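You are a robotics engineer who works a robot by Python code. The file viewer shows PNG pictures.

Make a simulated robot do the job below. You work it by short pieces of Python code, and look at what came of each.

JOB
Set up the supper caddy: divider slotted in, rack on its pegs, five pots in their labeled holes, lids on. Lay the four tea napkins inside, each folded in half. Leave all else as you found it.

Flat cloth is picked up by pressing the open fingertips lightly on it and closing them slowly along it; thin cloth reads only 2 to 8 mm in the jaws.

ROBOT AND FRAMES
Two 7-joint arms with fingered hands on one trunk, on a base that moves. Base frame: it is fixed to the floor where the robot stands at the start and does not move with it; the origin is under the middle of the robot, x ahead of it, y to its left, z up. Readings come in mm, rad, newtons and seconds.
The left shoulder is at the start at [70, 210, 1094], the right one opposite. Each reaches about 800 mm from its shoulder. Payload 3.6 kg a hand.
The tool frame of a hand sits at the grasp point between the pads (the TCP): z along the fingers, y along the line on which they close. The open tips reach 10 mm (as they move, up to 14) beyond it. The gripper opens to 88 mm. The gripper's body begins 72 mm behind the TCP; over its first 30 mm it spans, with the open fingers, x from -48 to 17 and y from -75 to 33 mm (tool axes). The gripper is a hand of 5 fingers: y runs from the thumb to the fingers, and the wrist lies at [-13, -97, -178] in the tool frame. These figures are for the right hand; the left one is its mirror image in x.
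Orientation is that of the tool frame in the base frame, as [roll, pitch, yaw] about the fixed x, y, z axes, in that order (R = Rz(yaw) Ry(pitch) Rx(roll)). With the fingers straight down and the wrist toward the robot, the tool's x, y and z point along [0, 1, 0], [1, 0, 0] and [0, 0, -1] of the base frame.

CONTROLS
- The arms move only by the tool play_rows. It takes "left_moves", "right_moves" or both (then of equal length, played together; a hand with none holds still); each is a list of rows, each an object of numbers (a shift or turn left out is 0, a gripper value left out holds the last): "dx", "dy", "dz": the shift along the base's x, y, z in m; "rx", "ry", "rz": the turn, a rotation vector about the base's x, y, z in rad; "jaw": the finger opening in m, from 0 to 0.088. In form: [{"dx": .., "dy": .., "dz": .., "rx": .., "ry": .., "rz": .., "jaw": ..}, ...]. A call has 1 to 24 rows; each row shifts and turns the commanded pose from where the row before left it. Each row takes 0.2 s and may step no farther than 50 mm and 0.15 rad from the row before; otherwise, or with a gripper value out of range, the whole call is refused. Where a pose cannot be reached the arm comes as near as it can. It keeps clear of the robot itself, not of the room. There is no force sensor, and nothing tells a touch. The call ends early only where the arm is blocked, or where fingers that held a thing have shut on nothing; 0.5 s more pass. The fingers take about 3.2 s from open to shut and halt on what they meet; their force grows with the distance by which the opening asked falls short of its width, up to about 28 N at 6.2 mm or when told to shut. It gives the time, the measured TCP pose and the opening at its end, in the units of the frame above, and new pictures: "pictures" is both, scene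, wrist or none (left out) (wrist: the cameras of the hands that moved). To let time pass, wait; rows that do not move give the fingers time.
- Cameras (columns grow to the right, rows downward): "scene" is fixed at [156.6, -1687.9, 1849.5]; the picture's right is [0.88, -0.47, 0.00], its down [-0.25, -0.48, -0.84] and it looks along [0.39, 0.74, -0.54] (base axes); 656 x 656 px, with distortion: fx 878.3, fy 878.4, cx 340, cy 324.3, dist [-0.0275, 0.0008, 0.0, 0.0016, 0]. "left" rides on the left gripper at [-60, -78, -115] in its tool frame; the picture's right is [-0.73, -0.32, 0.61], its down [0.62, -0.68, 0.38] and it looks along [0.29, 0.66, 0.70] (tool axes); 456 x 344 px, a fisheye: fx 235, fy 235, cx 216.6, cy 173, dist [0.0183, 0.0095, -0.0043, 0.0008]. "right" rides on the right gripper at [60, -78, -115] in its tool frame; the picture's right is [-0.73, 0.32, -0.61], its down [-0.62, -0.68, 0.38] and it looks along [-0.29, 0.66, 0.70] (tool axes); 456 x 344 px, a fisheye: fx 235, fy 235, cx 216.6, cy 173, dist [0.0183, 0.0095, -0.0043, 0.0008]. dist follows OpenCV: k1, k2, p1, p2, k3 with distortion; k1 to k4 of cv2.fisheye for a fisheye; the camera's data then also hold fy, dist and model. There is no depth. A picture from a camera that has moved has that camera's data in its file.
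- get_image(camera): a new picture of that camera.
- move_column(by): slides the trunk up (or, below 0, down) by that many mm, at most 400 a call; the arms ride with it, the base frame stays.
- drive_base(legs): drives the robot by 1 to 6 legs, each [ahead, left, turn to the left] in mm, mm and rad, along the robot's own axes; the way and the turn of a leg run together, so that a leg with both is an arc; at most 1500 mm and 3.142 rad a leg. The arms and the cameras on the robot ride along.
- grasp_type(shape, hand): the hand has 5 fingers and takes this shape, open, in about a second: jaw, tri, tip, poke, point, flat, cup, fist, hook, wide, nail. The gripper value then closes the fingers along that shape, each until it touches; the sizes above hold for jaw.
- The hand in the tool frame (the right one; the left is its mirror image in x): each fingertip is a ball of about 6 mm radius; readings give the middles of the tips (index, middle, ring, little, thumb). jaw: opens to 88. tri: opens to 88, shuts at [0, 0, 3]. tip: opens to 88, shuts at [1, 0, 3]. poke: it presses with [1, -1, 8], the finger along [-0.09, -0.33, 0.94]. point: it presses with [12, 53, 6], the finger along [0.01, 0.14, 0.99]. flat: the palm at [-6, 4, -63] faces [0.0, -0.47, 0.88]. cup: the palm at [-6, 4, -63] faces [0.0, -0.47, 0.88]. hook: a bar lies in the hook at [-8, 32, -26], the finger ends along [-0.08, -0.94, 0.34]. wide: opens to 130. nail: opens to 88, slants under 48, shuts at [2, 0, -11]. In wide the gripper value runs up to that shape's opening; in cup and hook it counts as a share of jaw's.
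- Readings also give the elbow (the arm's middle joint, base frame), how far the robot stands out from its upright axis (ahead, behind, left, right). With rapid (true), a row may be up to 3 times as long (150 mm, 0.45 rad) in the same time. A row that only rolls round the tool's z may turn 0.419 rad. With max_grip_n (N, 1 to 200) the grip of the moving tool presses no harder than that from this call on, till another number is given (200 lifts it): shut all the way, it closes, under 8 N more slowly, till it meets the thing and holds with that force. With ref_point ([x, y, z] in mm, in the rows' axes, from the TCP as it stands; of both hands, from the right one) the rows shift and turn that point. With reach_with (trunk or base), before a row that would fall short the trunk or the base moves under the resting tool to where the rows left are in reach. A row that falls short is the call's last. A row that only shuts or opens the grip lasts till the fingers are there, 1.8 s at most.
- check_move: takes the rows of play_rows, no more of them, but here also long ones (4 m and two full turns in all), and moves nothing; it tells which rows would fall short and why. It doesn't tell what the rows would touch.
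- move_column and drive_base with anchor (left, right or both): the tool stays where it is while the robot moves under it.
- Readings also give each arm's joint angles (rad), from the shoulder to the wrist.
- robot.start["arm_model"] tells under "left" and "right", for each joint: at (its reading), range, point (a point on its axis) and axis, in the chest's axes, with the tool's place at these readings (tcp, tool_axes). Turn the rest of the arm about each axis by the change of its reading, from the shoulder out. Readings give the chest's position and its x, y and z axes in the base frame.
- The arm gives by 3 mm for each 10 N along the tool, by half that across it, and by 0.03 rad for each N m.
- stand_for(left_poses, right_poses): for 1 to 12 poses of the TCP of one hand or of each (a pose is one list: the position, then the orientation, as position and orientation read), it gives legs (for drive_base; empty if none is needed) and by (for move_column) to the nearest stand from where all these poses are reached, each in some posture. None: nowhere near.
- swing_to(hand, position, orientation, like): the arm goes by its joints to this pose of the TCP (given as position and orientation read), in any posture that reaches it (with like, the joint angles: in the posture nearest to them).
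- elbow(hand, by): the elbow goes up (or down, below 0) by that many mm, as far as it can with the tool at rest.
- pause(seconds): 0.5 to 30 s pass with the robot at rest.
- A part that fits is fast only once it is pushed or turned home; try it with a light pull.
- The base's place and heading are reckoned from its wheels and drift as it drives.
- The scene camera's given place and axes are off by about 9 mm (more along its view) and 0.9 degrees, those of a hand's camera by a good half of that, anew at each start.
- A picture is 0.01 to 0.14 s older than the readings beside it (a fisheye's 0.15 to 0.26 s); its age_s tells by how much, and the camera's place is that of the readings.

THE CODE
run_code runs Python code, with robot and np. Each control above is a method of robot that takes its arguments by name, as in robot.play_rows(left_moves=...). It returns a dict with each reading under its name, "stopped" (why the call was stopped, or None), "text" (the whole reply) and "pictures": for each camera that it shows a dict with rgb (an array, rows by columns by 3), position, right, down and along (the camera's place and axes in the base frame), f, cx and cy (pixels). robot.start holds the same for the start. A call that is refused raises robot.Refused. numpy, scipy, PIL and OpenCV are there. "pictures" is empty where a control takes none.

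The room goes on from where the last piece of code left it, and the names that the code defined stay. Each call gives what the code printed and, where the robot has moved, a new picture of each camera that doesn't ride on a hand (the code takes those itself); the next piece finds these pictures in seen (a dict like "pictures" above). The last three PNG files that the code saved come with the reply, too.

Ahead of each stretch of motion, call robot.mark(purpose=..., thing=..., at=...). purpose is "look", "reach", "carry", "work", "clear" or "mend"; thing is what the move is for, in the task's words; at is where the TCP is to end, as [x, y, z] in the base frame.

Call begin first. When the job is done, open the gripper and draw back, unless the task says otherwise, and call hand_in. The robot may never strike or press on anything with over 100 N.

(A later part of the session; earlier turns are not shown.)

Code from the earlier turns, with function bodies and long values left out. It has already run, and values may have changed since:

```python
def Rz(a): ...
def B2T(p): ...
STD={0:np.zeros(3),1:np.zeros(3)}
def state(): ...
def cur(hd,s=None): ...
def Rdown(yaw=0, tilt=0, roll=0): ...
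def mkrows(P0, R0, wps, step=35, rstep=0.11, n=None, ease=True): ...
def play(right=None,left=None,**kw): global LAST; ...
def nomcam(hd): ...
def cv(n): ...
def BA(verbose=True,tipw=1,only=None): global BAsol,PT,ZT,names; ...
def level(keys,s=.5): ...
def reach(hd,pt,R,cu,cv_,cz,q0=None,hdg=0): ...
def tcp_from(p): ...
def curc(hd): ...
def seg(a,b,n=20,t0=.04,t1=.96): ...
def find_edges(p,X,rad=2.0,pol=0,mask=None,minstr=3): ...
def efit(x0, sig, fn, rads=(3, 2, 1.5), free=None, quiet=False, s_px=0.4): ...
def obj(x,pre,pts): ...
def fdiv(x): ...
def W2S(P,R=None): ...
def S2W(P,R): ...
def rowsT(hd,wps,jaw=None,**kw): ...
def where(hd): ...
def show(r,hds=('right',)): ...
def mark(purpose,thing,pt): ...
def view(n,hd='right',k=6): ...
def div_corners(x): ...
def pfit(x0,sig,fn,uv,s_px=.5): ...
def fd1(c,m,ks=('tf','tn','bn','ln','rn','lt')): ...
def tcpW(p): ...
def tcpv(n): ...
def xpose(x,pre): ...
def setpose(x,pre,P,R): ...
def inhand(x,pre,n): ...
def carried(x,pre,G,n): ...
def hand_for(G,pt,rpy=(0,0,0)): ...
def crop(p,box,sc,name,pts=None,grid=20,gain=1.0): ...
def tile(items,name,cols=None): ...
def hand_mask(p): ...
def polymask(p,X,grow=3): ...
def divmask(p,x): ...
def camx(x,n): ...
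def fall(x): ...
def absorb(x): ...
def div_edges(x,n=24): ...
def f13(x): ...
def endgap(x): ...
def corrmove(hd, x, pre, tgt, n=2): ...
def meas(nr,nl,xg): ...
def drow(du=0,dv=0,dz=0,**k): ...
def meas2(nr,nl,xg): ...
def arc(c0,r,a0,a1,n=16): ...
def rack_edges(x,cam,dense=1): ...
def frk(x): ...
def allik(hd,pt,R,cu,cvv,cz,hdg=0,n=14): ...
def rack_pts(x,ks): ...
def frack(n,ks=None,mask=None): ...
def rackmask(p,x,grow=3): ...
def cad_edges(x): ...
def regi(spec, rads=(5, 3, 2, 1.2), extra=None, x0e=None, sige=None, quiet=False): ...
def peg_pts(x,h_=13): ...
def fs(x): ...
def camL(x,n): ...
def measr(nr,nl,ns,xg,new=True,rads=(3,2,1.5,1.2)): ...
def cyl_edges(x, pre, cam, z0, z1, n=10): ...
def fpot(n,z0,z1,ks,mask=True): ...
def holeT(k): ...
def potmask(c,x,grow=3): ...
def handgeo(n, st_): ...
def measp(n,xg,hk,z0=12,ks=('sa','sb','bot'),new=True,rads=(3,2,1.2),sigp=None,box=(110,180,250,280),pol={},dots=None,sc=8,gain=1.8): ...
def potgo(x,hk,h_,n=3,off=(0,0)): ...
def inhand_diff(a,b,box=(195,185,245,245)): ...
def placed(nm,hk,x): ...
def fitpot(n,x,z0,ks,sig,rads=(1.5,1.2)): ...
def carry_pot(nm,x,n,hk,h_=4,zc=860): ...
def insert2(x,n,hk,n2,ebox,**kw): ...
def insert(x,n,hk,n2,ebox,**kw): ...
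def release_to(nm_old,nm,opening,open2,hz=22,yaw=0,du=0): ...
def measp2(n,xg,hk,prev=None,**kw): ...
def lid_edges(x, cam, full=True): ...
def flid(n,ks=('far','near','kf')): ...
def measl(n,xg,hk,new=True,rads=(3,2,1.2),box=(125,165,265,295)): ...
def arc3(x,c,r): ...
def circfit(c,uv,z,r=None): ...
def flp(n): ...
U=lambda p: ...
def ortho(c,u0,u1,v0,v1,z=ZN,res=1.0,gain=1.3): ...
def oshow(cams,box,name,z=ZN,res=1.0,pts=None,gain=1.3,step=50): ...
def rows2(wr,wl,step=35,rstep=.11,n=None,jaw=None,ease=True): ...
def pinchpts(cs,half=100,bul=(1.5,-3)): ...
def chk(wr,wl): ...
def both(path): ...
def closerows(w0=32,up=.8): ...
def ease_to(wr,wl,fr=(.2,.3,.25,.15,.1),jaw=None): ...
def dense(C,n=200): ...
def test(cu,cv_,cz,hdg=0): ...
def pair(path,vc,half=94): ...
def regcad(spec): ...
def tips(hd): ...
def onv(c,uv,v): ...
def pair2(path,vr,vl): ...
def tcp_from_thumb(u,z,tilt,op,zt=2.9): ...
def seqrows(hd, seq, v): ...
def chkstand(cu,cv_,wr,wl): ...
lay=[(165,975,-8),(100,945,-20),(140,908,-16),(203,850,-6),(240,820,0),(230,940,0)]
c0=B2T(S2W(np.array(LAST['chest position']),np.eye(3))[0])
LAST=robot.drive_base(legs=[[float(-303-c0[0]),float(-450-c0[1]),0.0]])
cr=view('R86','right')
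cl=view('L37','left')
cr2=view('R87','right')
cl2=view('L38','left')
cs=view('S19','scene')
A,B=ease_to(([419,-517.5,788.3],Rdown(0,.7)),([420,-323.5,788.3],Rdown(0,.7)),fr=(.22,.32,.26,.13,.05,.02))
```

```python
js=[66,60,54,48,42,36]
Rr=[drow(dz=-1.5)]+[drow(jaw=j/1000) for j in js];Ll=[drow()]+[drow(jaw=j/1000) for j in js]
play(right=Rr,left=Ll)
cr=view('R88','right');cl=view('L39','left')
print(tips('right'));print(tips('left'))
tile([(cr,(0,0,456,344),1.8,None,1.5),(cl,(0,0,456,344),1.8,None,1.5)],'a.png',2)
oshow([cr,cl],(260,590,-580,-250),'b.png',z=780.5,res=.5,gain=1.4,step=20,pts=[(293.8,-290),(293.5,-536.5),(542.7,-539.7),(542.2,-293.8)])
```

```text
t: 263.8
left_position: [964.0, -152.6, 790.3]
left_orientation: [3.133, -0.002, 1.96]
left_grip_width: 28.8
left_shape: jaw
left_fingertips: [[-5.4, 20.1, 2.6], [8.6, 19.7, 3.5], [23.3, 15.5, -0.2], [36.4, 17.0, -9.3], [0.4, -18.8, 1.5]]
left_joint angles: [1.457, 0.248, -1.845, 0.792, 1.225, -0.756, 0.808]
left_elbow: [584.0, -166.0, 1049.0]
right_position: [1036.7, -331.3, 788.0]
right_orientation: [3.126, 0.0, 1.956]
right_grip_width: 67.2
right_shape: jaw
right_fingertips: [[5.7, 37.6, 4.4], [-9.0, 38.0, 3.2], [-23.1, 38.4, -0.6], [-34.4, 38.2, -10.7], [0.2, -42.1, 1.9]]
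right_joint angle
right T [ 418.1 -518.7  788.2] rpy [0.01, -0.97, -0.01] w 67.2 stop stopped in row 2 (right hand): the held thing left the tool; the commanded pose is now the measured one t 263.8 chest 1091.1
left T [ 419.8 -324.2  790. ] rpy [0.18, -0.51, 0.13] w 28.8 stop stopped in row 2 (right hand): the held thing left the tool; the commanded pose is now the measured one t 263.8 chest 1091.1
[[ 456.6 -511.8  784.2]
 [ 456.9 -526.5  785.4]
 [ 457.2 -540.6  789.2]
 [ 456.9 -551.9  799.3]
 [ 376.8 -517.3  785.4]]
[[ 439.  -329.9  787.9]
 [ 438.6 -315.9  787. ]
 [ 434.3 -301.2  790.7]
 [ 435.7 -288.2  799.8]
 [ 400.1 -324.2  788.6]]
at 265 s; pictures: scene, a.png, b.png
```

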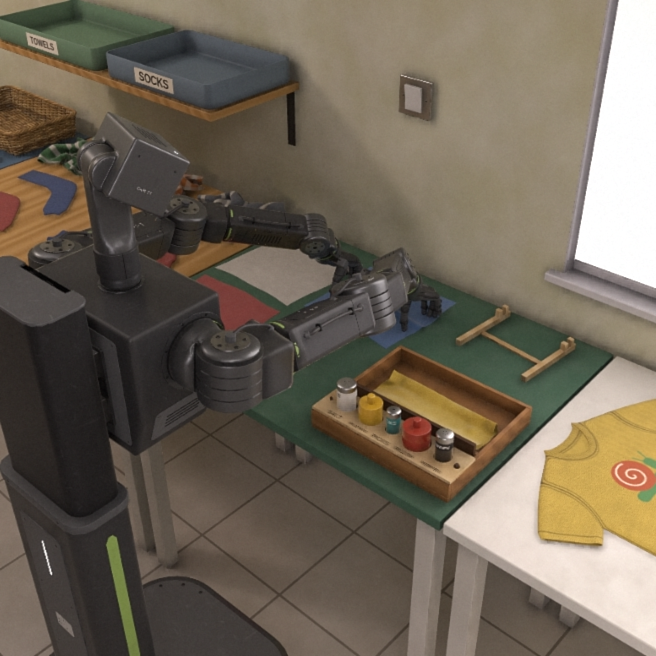

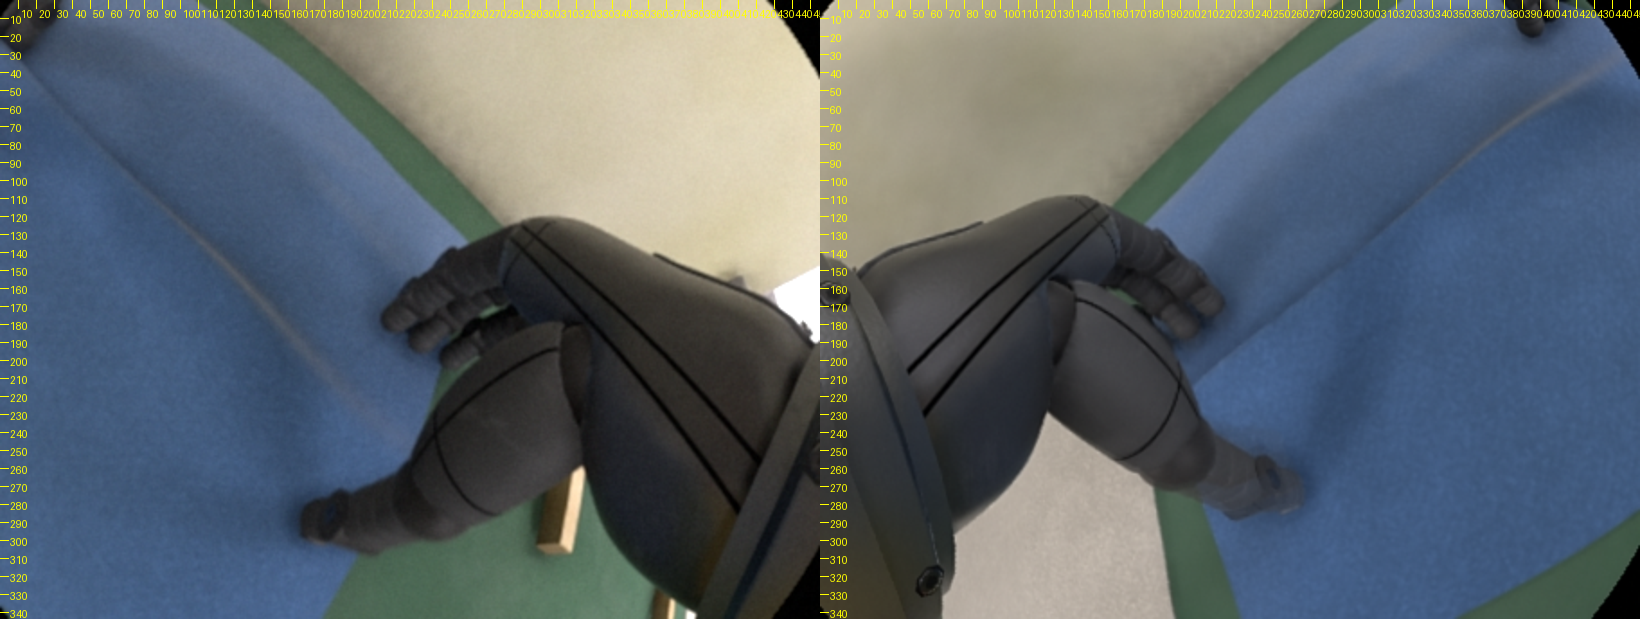

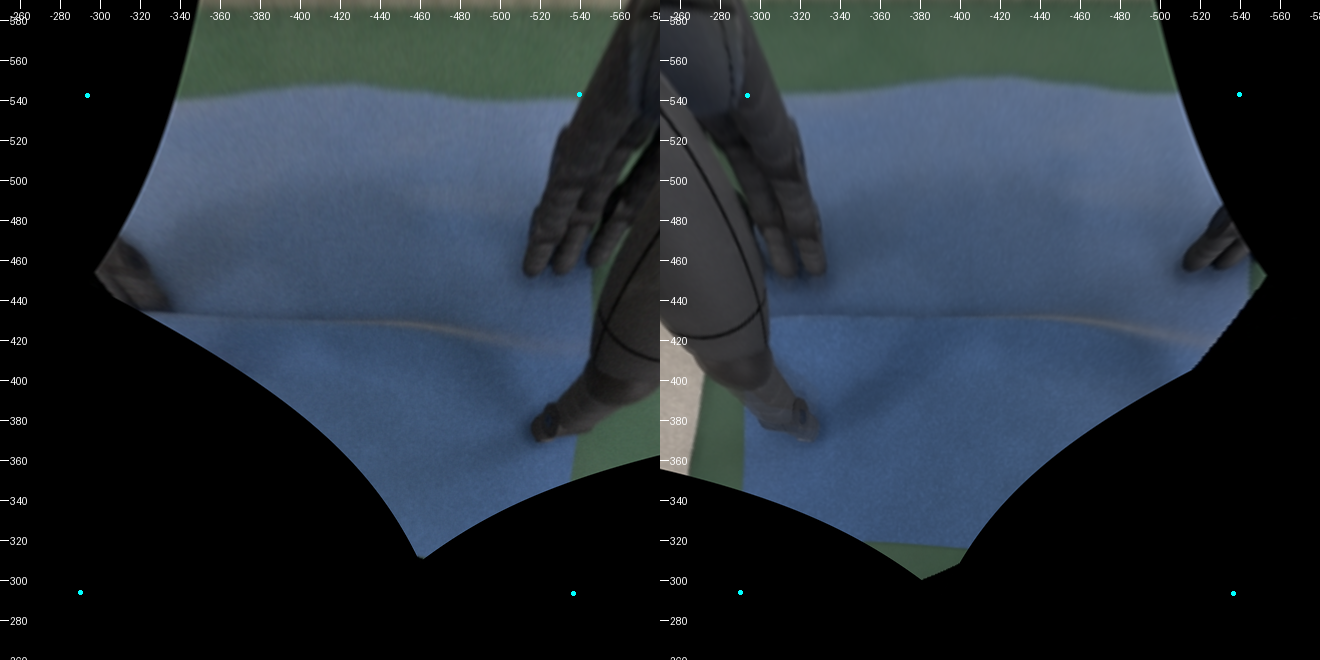

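```python
A,B=ease_to(([419,-518.5,787.6],Rdown(0,-1.5)),([421,-324,789.3],Rdown(0,-1.5)),fr=(.6,.4))
play(right=A+[{'jaw':0.0}],left=B+[{'jaw':0.0}])
cr=view('R89','right');cl=view('L40','left')
print(tips('right'));print(tips('left'))
tile([(cr,(0,0,456,344),1.8,None,1.5),(cl,(0,0,456,344),1.8,None,1.5)],'a.png',2)
oshow([cr,cl],(260,590,-580,-250),'b.png',z=780.5,res=.5,gain=1.4,step=20,pts=[(293.8,-290),(293.5,-536.5),(542.7,-539.7),(542.2,-293.8)])
```

```text
t: 269.8
left_position: [966.0, -151.2, 791.6]
left_orientation: [-3.115, 0.002, 1.96]
left_grip_width: 3.5
left_shape: jaw
left_fingertips: [[-6.7, 13.8, 5.6], [9.1, 22.8, 1.9], [23.0, 13.8, 0.8], [36.2, 16.8, -9.5], [-0.1, 5.2, 1.6]]
left_joint angles: [1.447, 0.215, -1.81, 0.707, 1.293, -0.784, 0.707]
left_elbow: [589.0, -175.0, 1047.0]
right_position: [1039.1, -329.9, 788.3]
right_orientation: [-3.114, -0.002, 1.956]
right_grip_width: 0.0
right_shape: jaw
right_fingertips: [[4.7, -3.9, 1.5], [-9.1, 25.9, 2.5], [-22.7, 7.6, 0.9], [-35.9, 10.3, -9.0], [-4.9, 12.9, -2.5]]
right_joint angles: 
right T [ 420.9 -518.1  788.5] rpy [0.13, 1.57, -0.05] w 0.0 stop stopped in row 3 (right hand): the held thing left the tool; the commanded pose is now the measured one t 269.8 chest 1091.1
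left T [ 422.5 -323.3  791.8] rpy [-0.01, 1.5, 0.23] w 3.5 stop stopped in row 3 (right hand): the held thing left the tool; the commanded pose is now the measured one t 269.8 chest 1091.1
[[ 417.7 -512.4  786.9]
 [ 447.4 -526.2  785.1]
 [ 429.2 -539.8  787.1]
 [ 432.1 -553.   796.9]
 [ 434.6 -522.   790.4]]
[[ 434.9 -330.7  785.6]
 [ 443.9 -314.9  789.1]
 [ 434.9 -301.   790.4]
 [ 438.2 -287.8  800.6]
 [ 426.4 -324.1  789.9]]
at 270 s; pictures: scene, a.png, b.png
```

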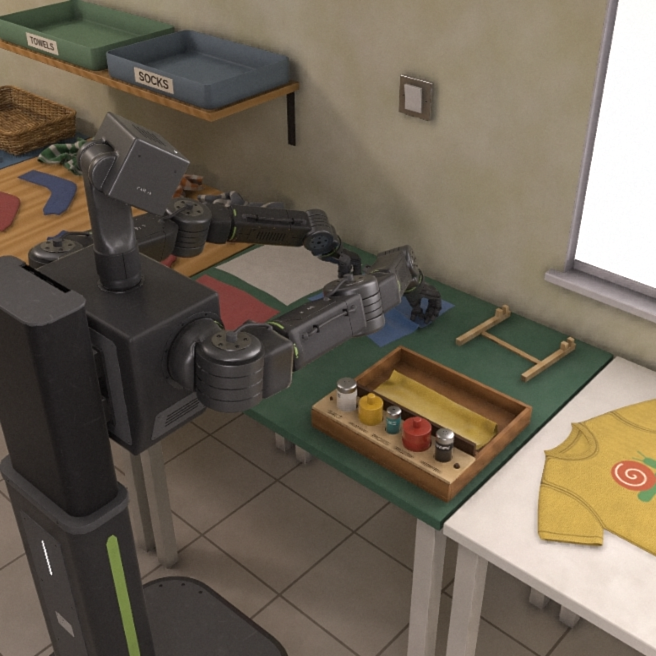

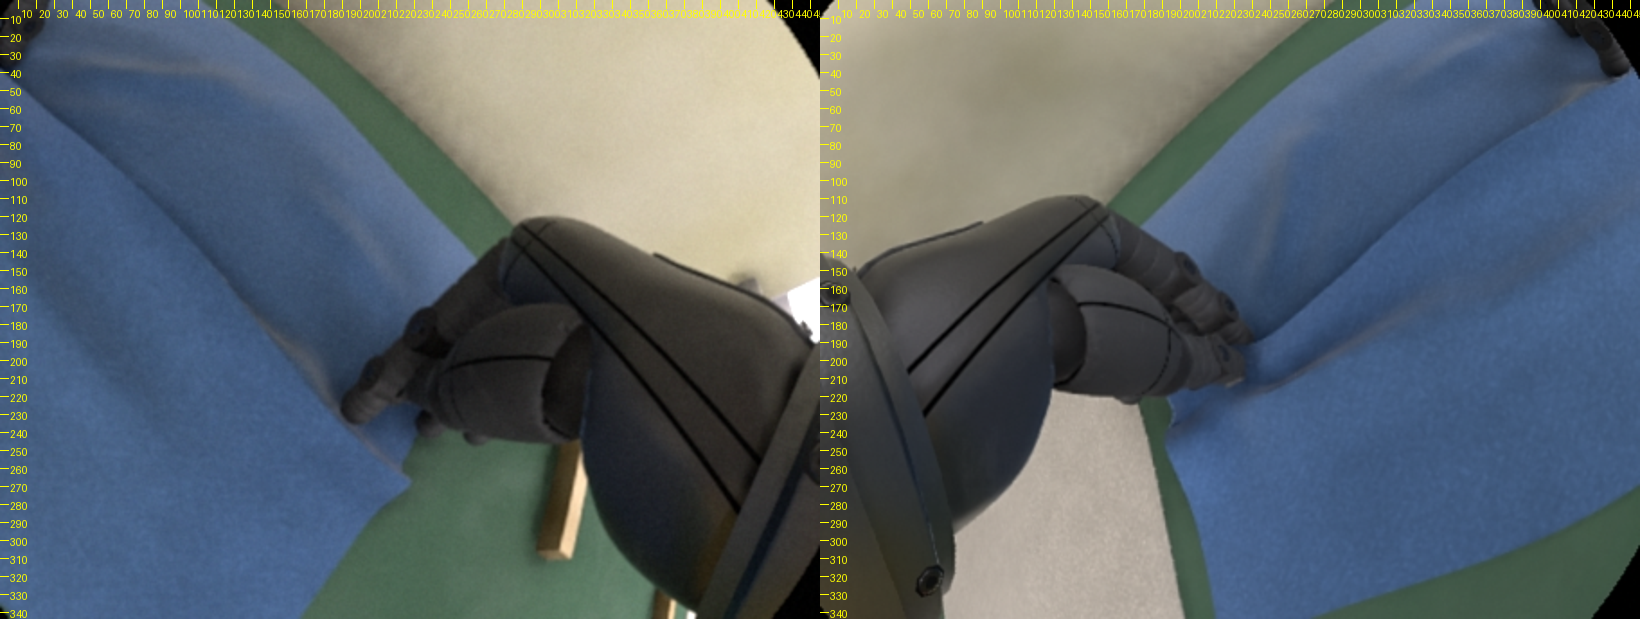

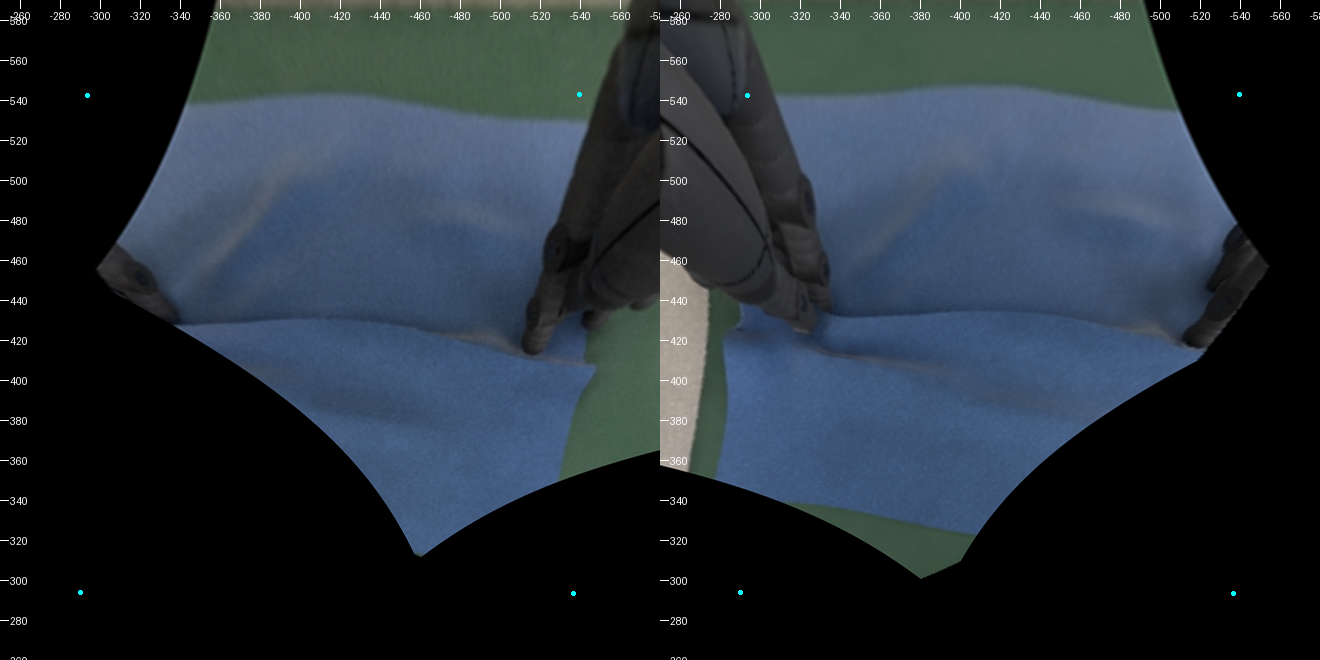

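```python
mark('mend','blue tea napkin',[414,-516,788])
play(right=[drow(dz=7),drow(du=-3,dz=10,jaw=.05)]+[drow(du=-.5)]*7)
cr=view('R90','right');cl=view('L41','left');cs=view('S20','scene')
print(tips('right'));print(tips('left'))
tile([(cr,(0,0,456,344),1.8,None,1.5),(cl,(0,0,456,344),1.8,None,1.5)],'a.png',2)
oshow([cr,cl,cs],(260,590,-580,-250),'b.png',z=780.5,res=.55,gain=1.4,step=20,pts=[(293.8,-290),(293.5,-536.5),(542.7,-539.7),(542.2,-293.8)])
```

```text
right T [ 413.3 -518.   805.4] rpy [0.12, 1.61, -0.03] w 50.9 stop None t 272.1 chest 1091.2
[[ 445.1 -512.6  800.6]
 [ 445.1 -525.8  801.7]
 [ 445.  -540.3  804.6]
 [ 447.3 -552.8  813.6]
 [ 381.6 -516.9  804.1]]
[[ 434.5 -332.7  786.1]
 [ 443.8 -314.3  788.7]
 [ 434.6 -300.4  790.3]
 [ 435.9 -288.6  802. ]
 [ 426.1 -324.3  790.5]]
at 272 s; pictures: scene, a.png, b.png
```

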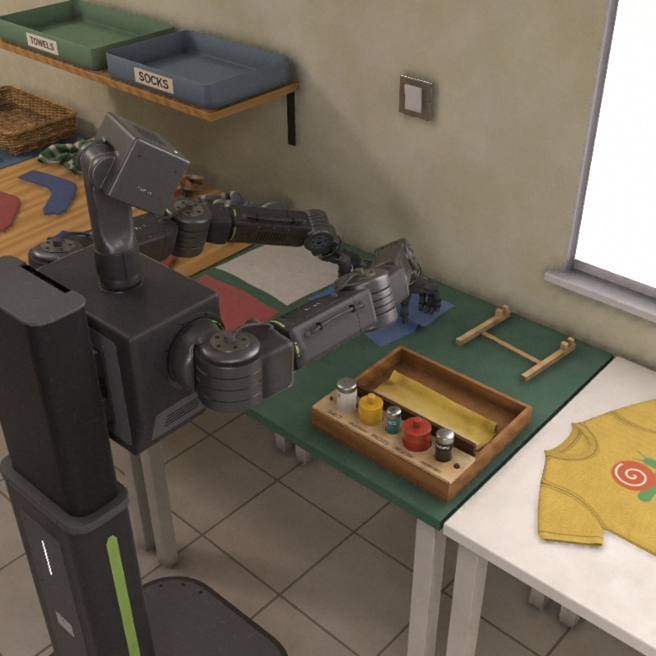

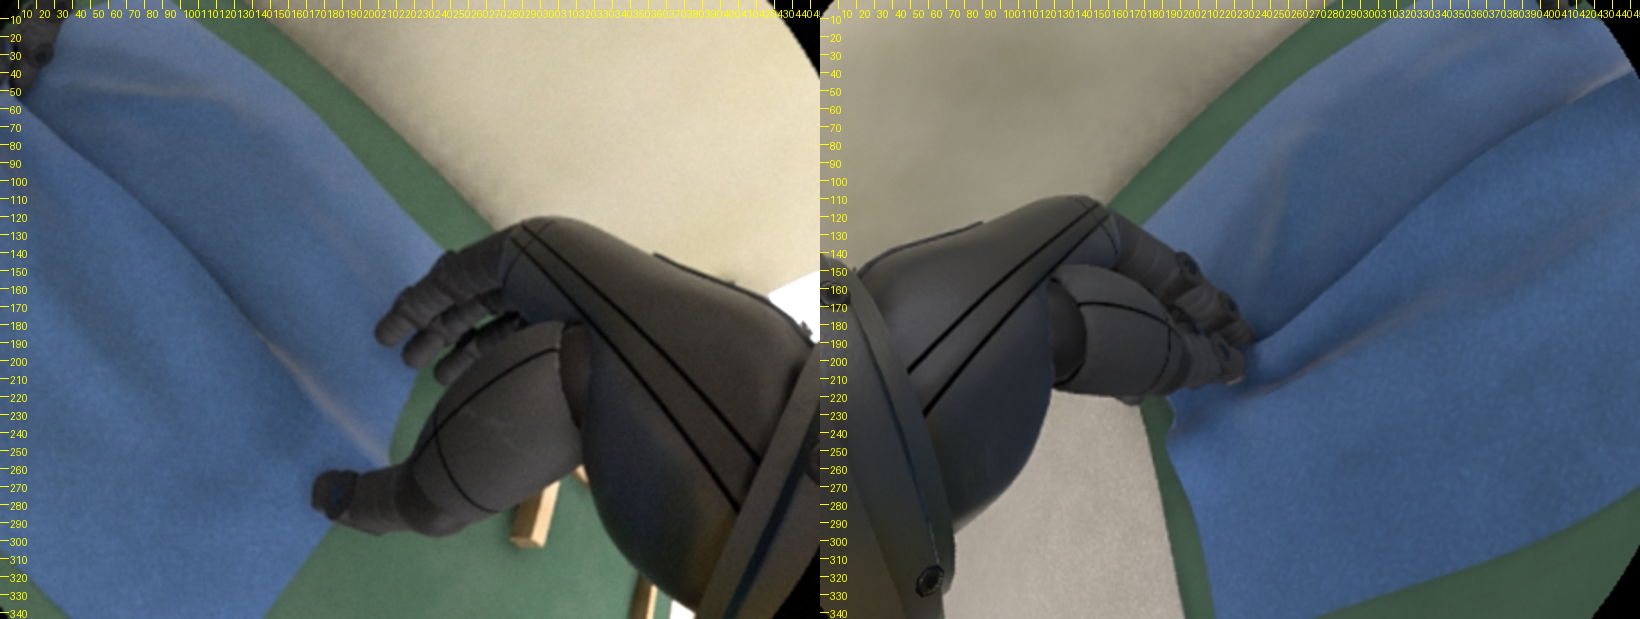

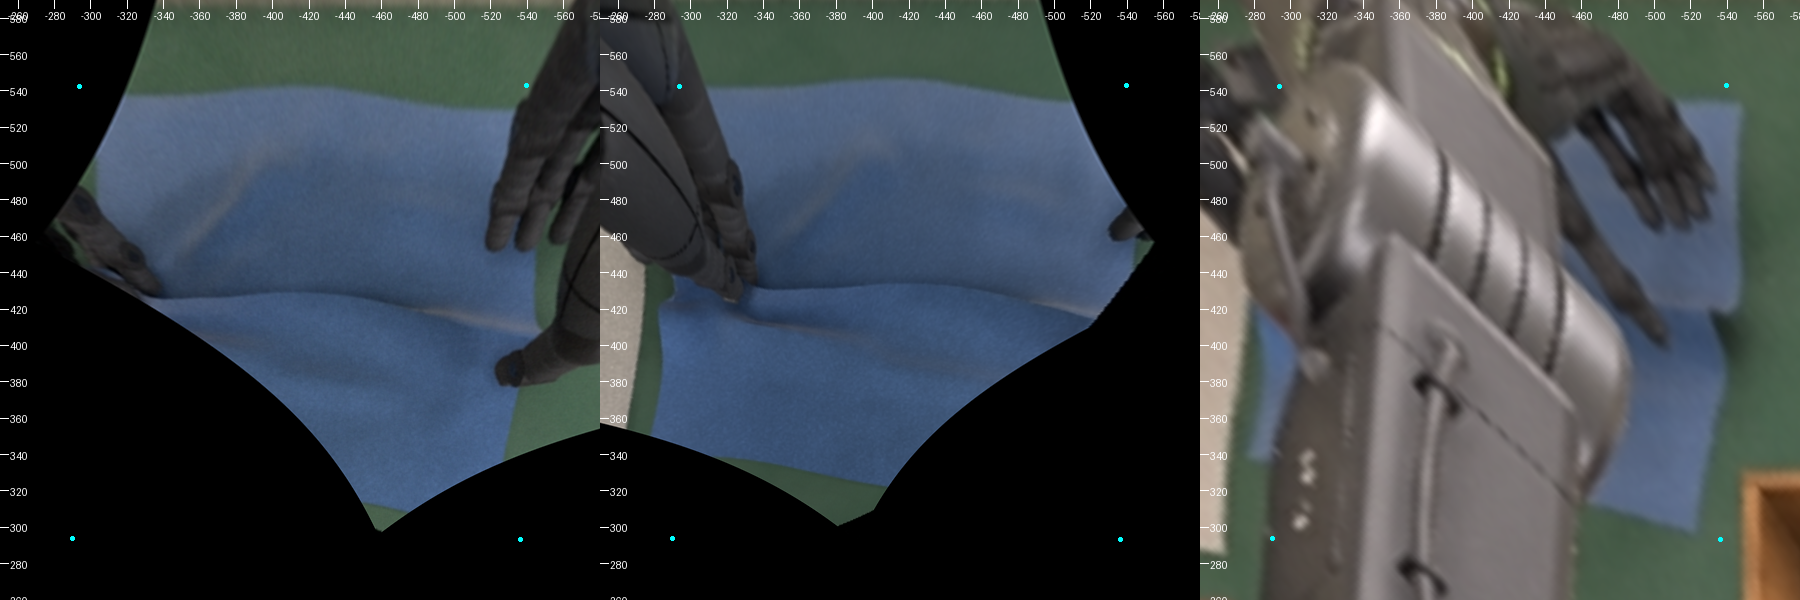

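```python
tile([(cl,(170,140,310,280),6,None,2.2),(cr,(0,0,100,100),8.4,None,2.4)],'a.png',2)
tile([(cs,(280,250,480,370),7,None,1.5)],'b.png',1)
```

```text
at 272 s; pictures: a.png, b.png
```

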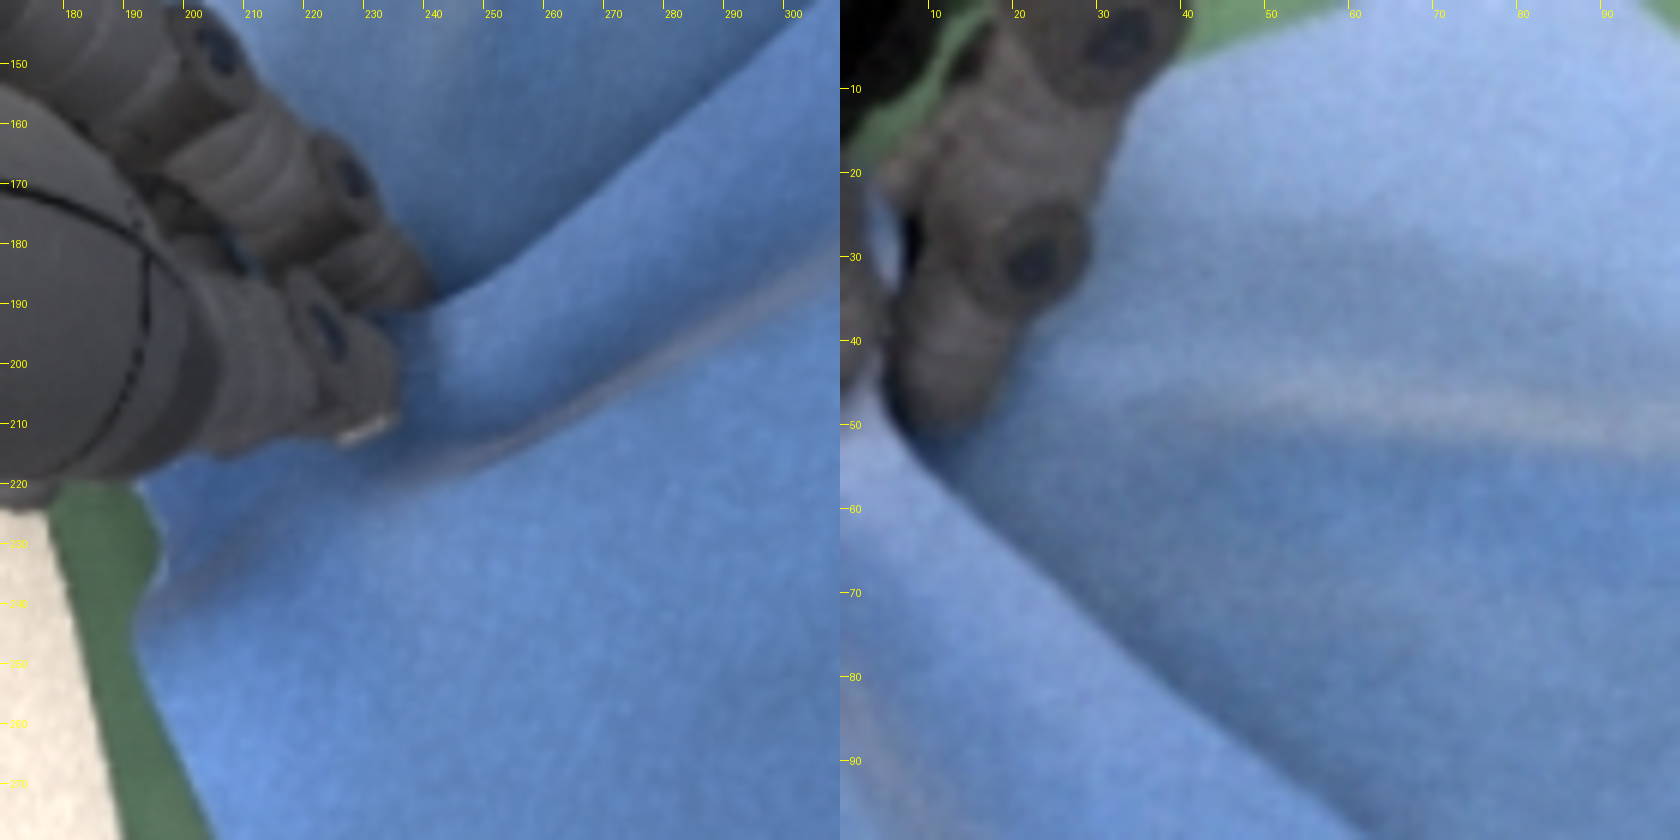

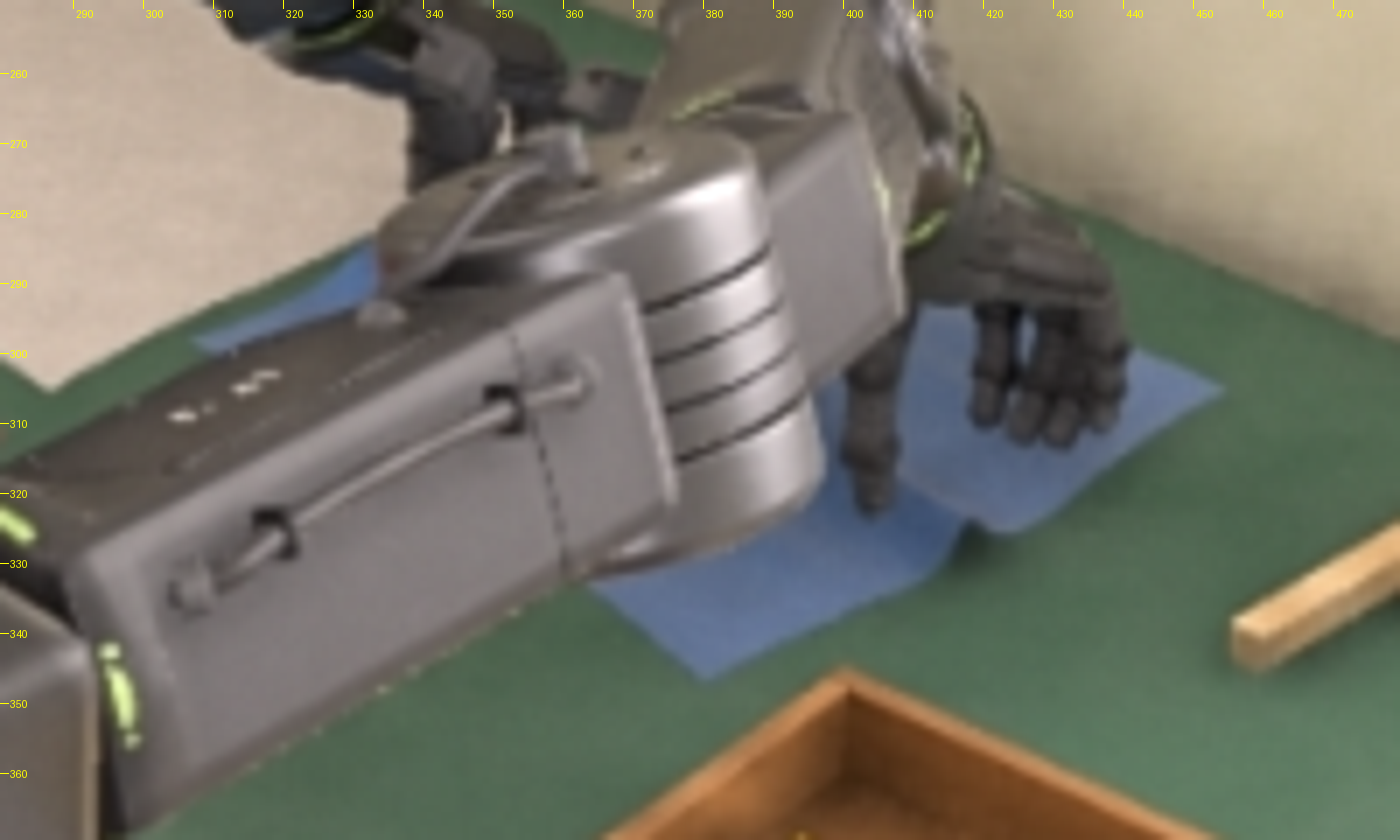

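```python
mark('reach','blue tea napkin',[433,-514,789])
seq=[(414,799,1,None),(414,792,3.5,None),(414,788.6,4,None),(420,788.6,4,None),(427,788.6,4,None),(433,788.6,4,None)]
rr=seqrows('right',seq,-514)
play(right=rr)
cr0=view('R91','right');print(tips('right'))
tile([(cr0,(0,0,456,344),1.8,None,1.5)],'a.png',1)
oshow([cr0,view('L42','left')],(260,590,-580,-250),'b.png',z=780.5,res=.55,gain=1.4,step=20,pts=[(293.8,-290),(293.5,-536.5),(542.7,-539.7),(542.2,-293.8)])
```

```text
right T [ 432.5 -513.4  790.4] rpy [0.14, -3.85, -0.18] w 51.2 stop None t 274.0 chest 1091.2
[[ 464.5 -508.1  788.6]
 [ 464.4 -521.3  789.8]
 [ 464.  -535.8  792.6]
 [ 465.5 -548.3  801.8]
 [ 400.8 -511.8  785.2]]
at 275 s; pictures: scene, a.png, b.png
```

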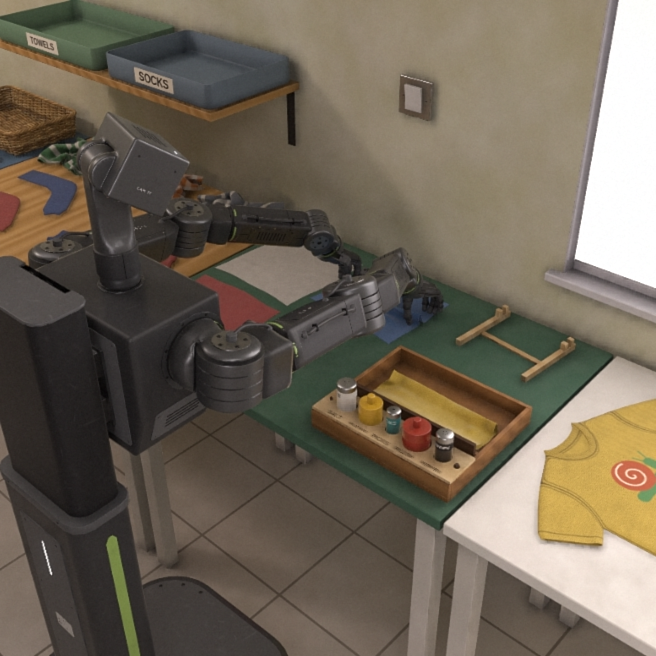

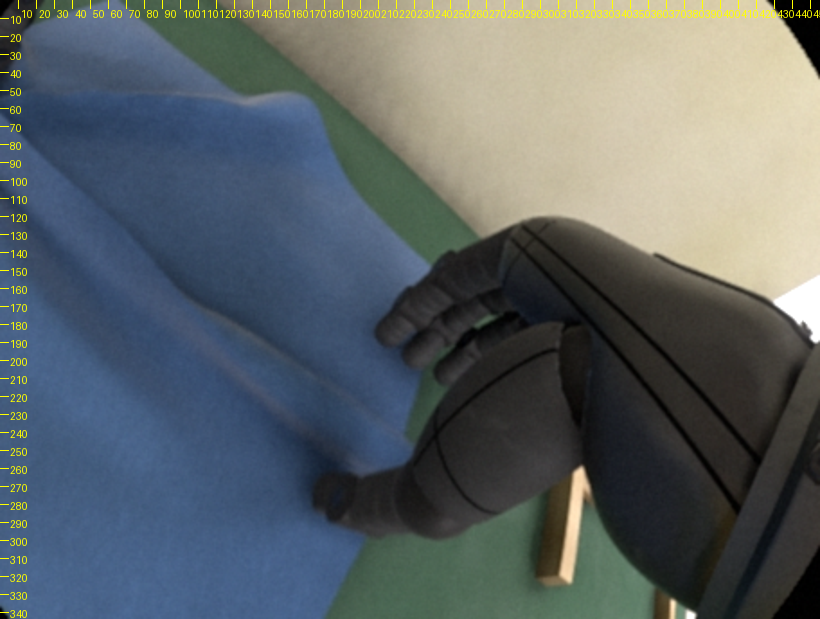

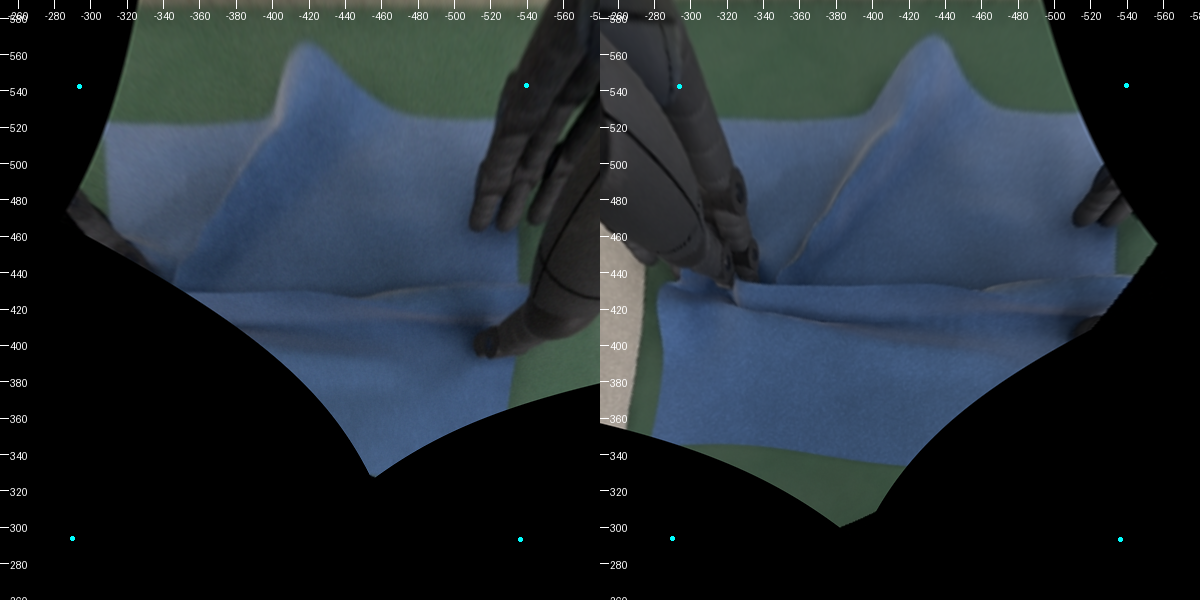

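```python
print(tips('left'),LAST['left_grip_width'],where('left'))
cl=cv('L42')
tile([(cl,(170,140,310,280),6,None,2.2),(cl,(0,0,456,344),2,None,1.8)],'a.png',2)
```

```text
[[ 431.9 -332.8  788.9]
 [ 445.8 -314.2  788.2]
 [ 434.2 -301.4  790.4]
 [ 435.5 -289.6  802.1]
 [ 430.8 -323.7  792.7]] 2.9 (array([ 422.1, -324.7,  791.7]), array([-0.1,  1.5,  0.2]))
at 275 s; pictures: a.png
```

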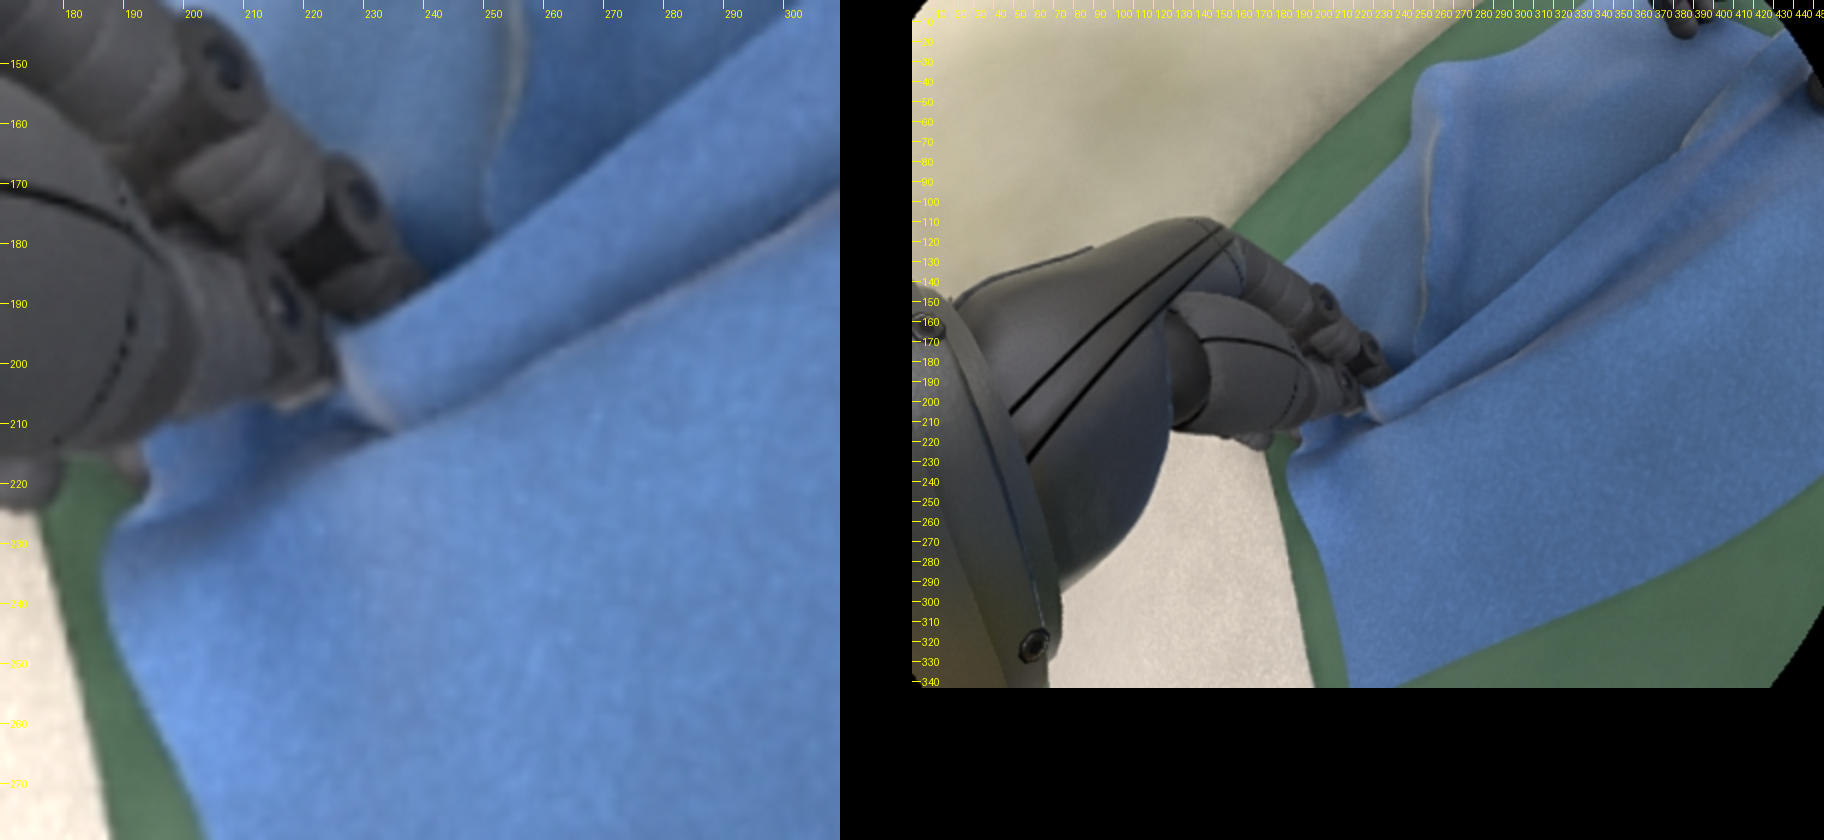

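```python
play(right=[{'jaw':0.0}])
print(tips('right'));print(tips('left'))
cr0=view('R92','right');cl0=view('L43','left')
mark('carry','blue tea napkin',[430,-514,822])
rows=[drow(dz=z) for z in (4,8,10,10)]
play(right=rows,left=rows)
print(tips('right'));print(tips('left'))
cr=view('R93','right');cl=view('L44','left');cs=view('S21','scene')
tile([(cr0,(0,0,456,344),1.8,None,1.7),(cl0,(0,0,456,344),1.8,None,1.7),(cr,(0,0,456,344),1.8,None,1.7),(cl,(0,0,456,344),1.8,None,1.7)],'a.png',2)
oshow([cr,cl,cs],(260,590,-580,-250),'b.png',z=780.5,res=.55,gain=1.4,step=20,pts=[(293.8,-290),(293.5,-536.5),(542.7,-539.7),(542.2,-293.8)])
```

```text
right T [ 433.3 -514.   789. ] rpy [0.07, -4.0, -0.13] w 0.0 stop None t 277.6 chest 1091.2
[[ 432.4 -508.5  786.9]
 [ 428.9 -521.1  786.6]
 [ 432.8 -535.7  788.5]
 [ 433.5 -549.1  799.6]
 [ 421.8 -511.   785.4]]
[[ 427.6 -332.9  788.1]
 [ 444.9 -315.2  787.2]
 [ 434.1 -301.6  789.7]
 [ 435.5 -289.9  801.3]
 [ 433.  -323.1  792.9]]
right T [ 433.7 -513.7  819.8] rpy [0.02, -4.03, -0.14] w 0.0 stop None t 279.1 chest 1091.2
left T [ 422.1 -323.9  822.7] rpy [-0.01, 1.6, 0.19] w 3.2 stop None t 279.1 chest 1091.2
[[ 432.2 -508.4  817.2]
 [ 430.2 -519.5  817.8]
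 [ 433.2 -535.5  819.2]
 [ 433.9 -548.9  830.3]
 [ 422.1 -510.5  816.8]]
[[ 427.1 -332.4  819.6]
 [ 447.4 -313.9  818.8]
 [ 433.9 -301.   820.9]
 [ 435.3 -289.2  832.5]
 [ 433.8 -322.   825. ]]
at 279 s; pictures: scene, a.png, b.png
```

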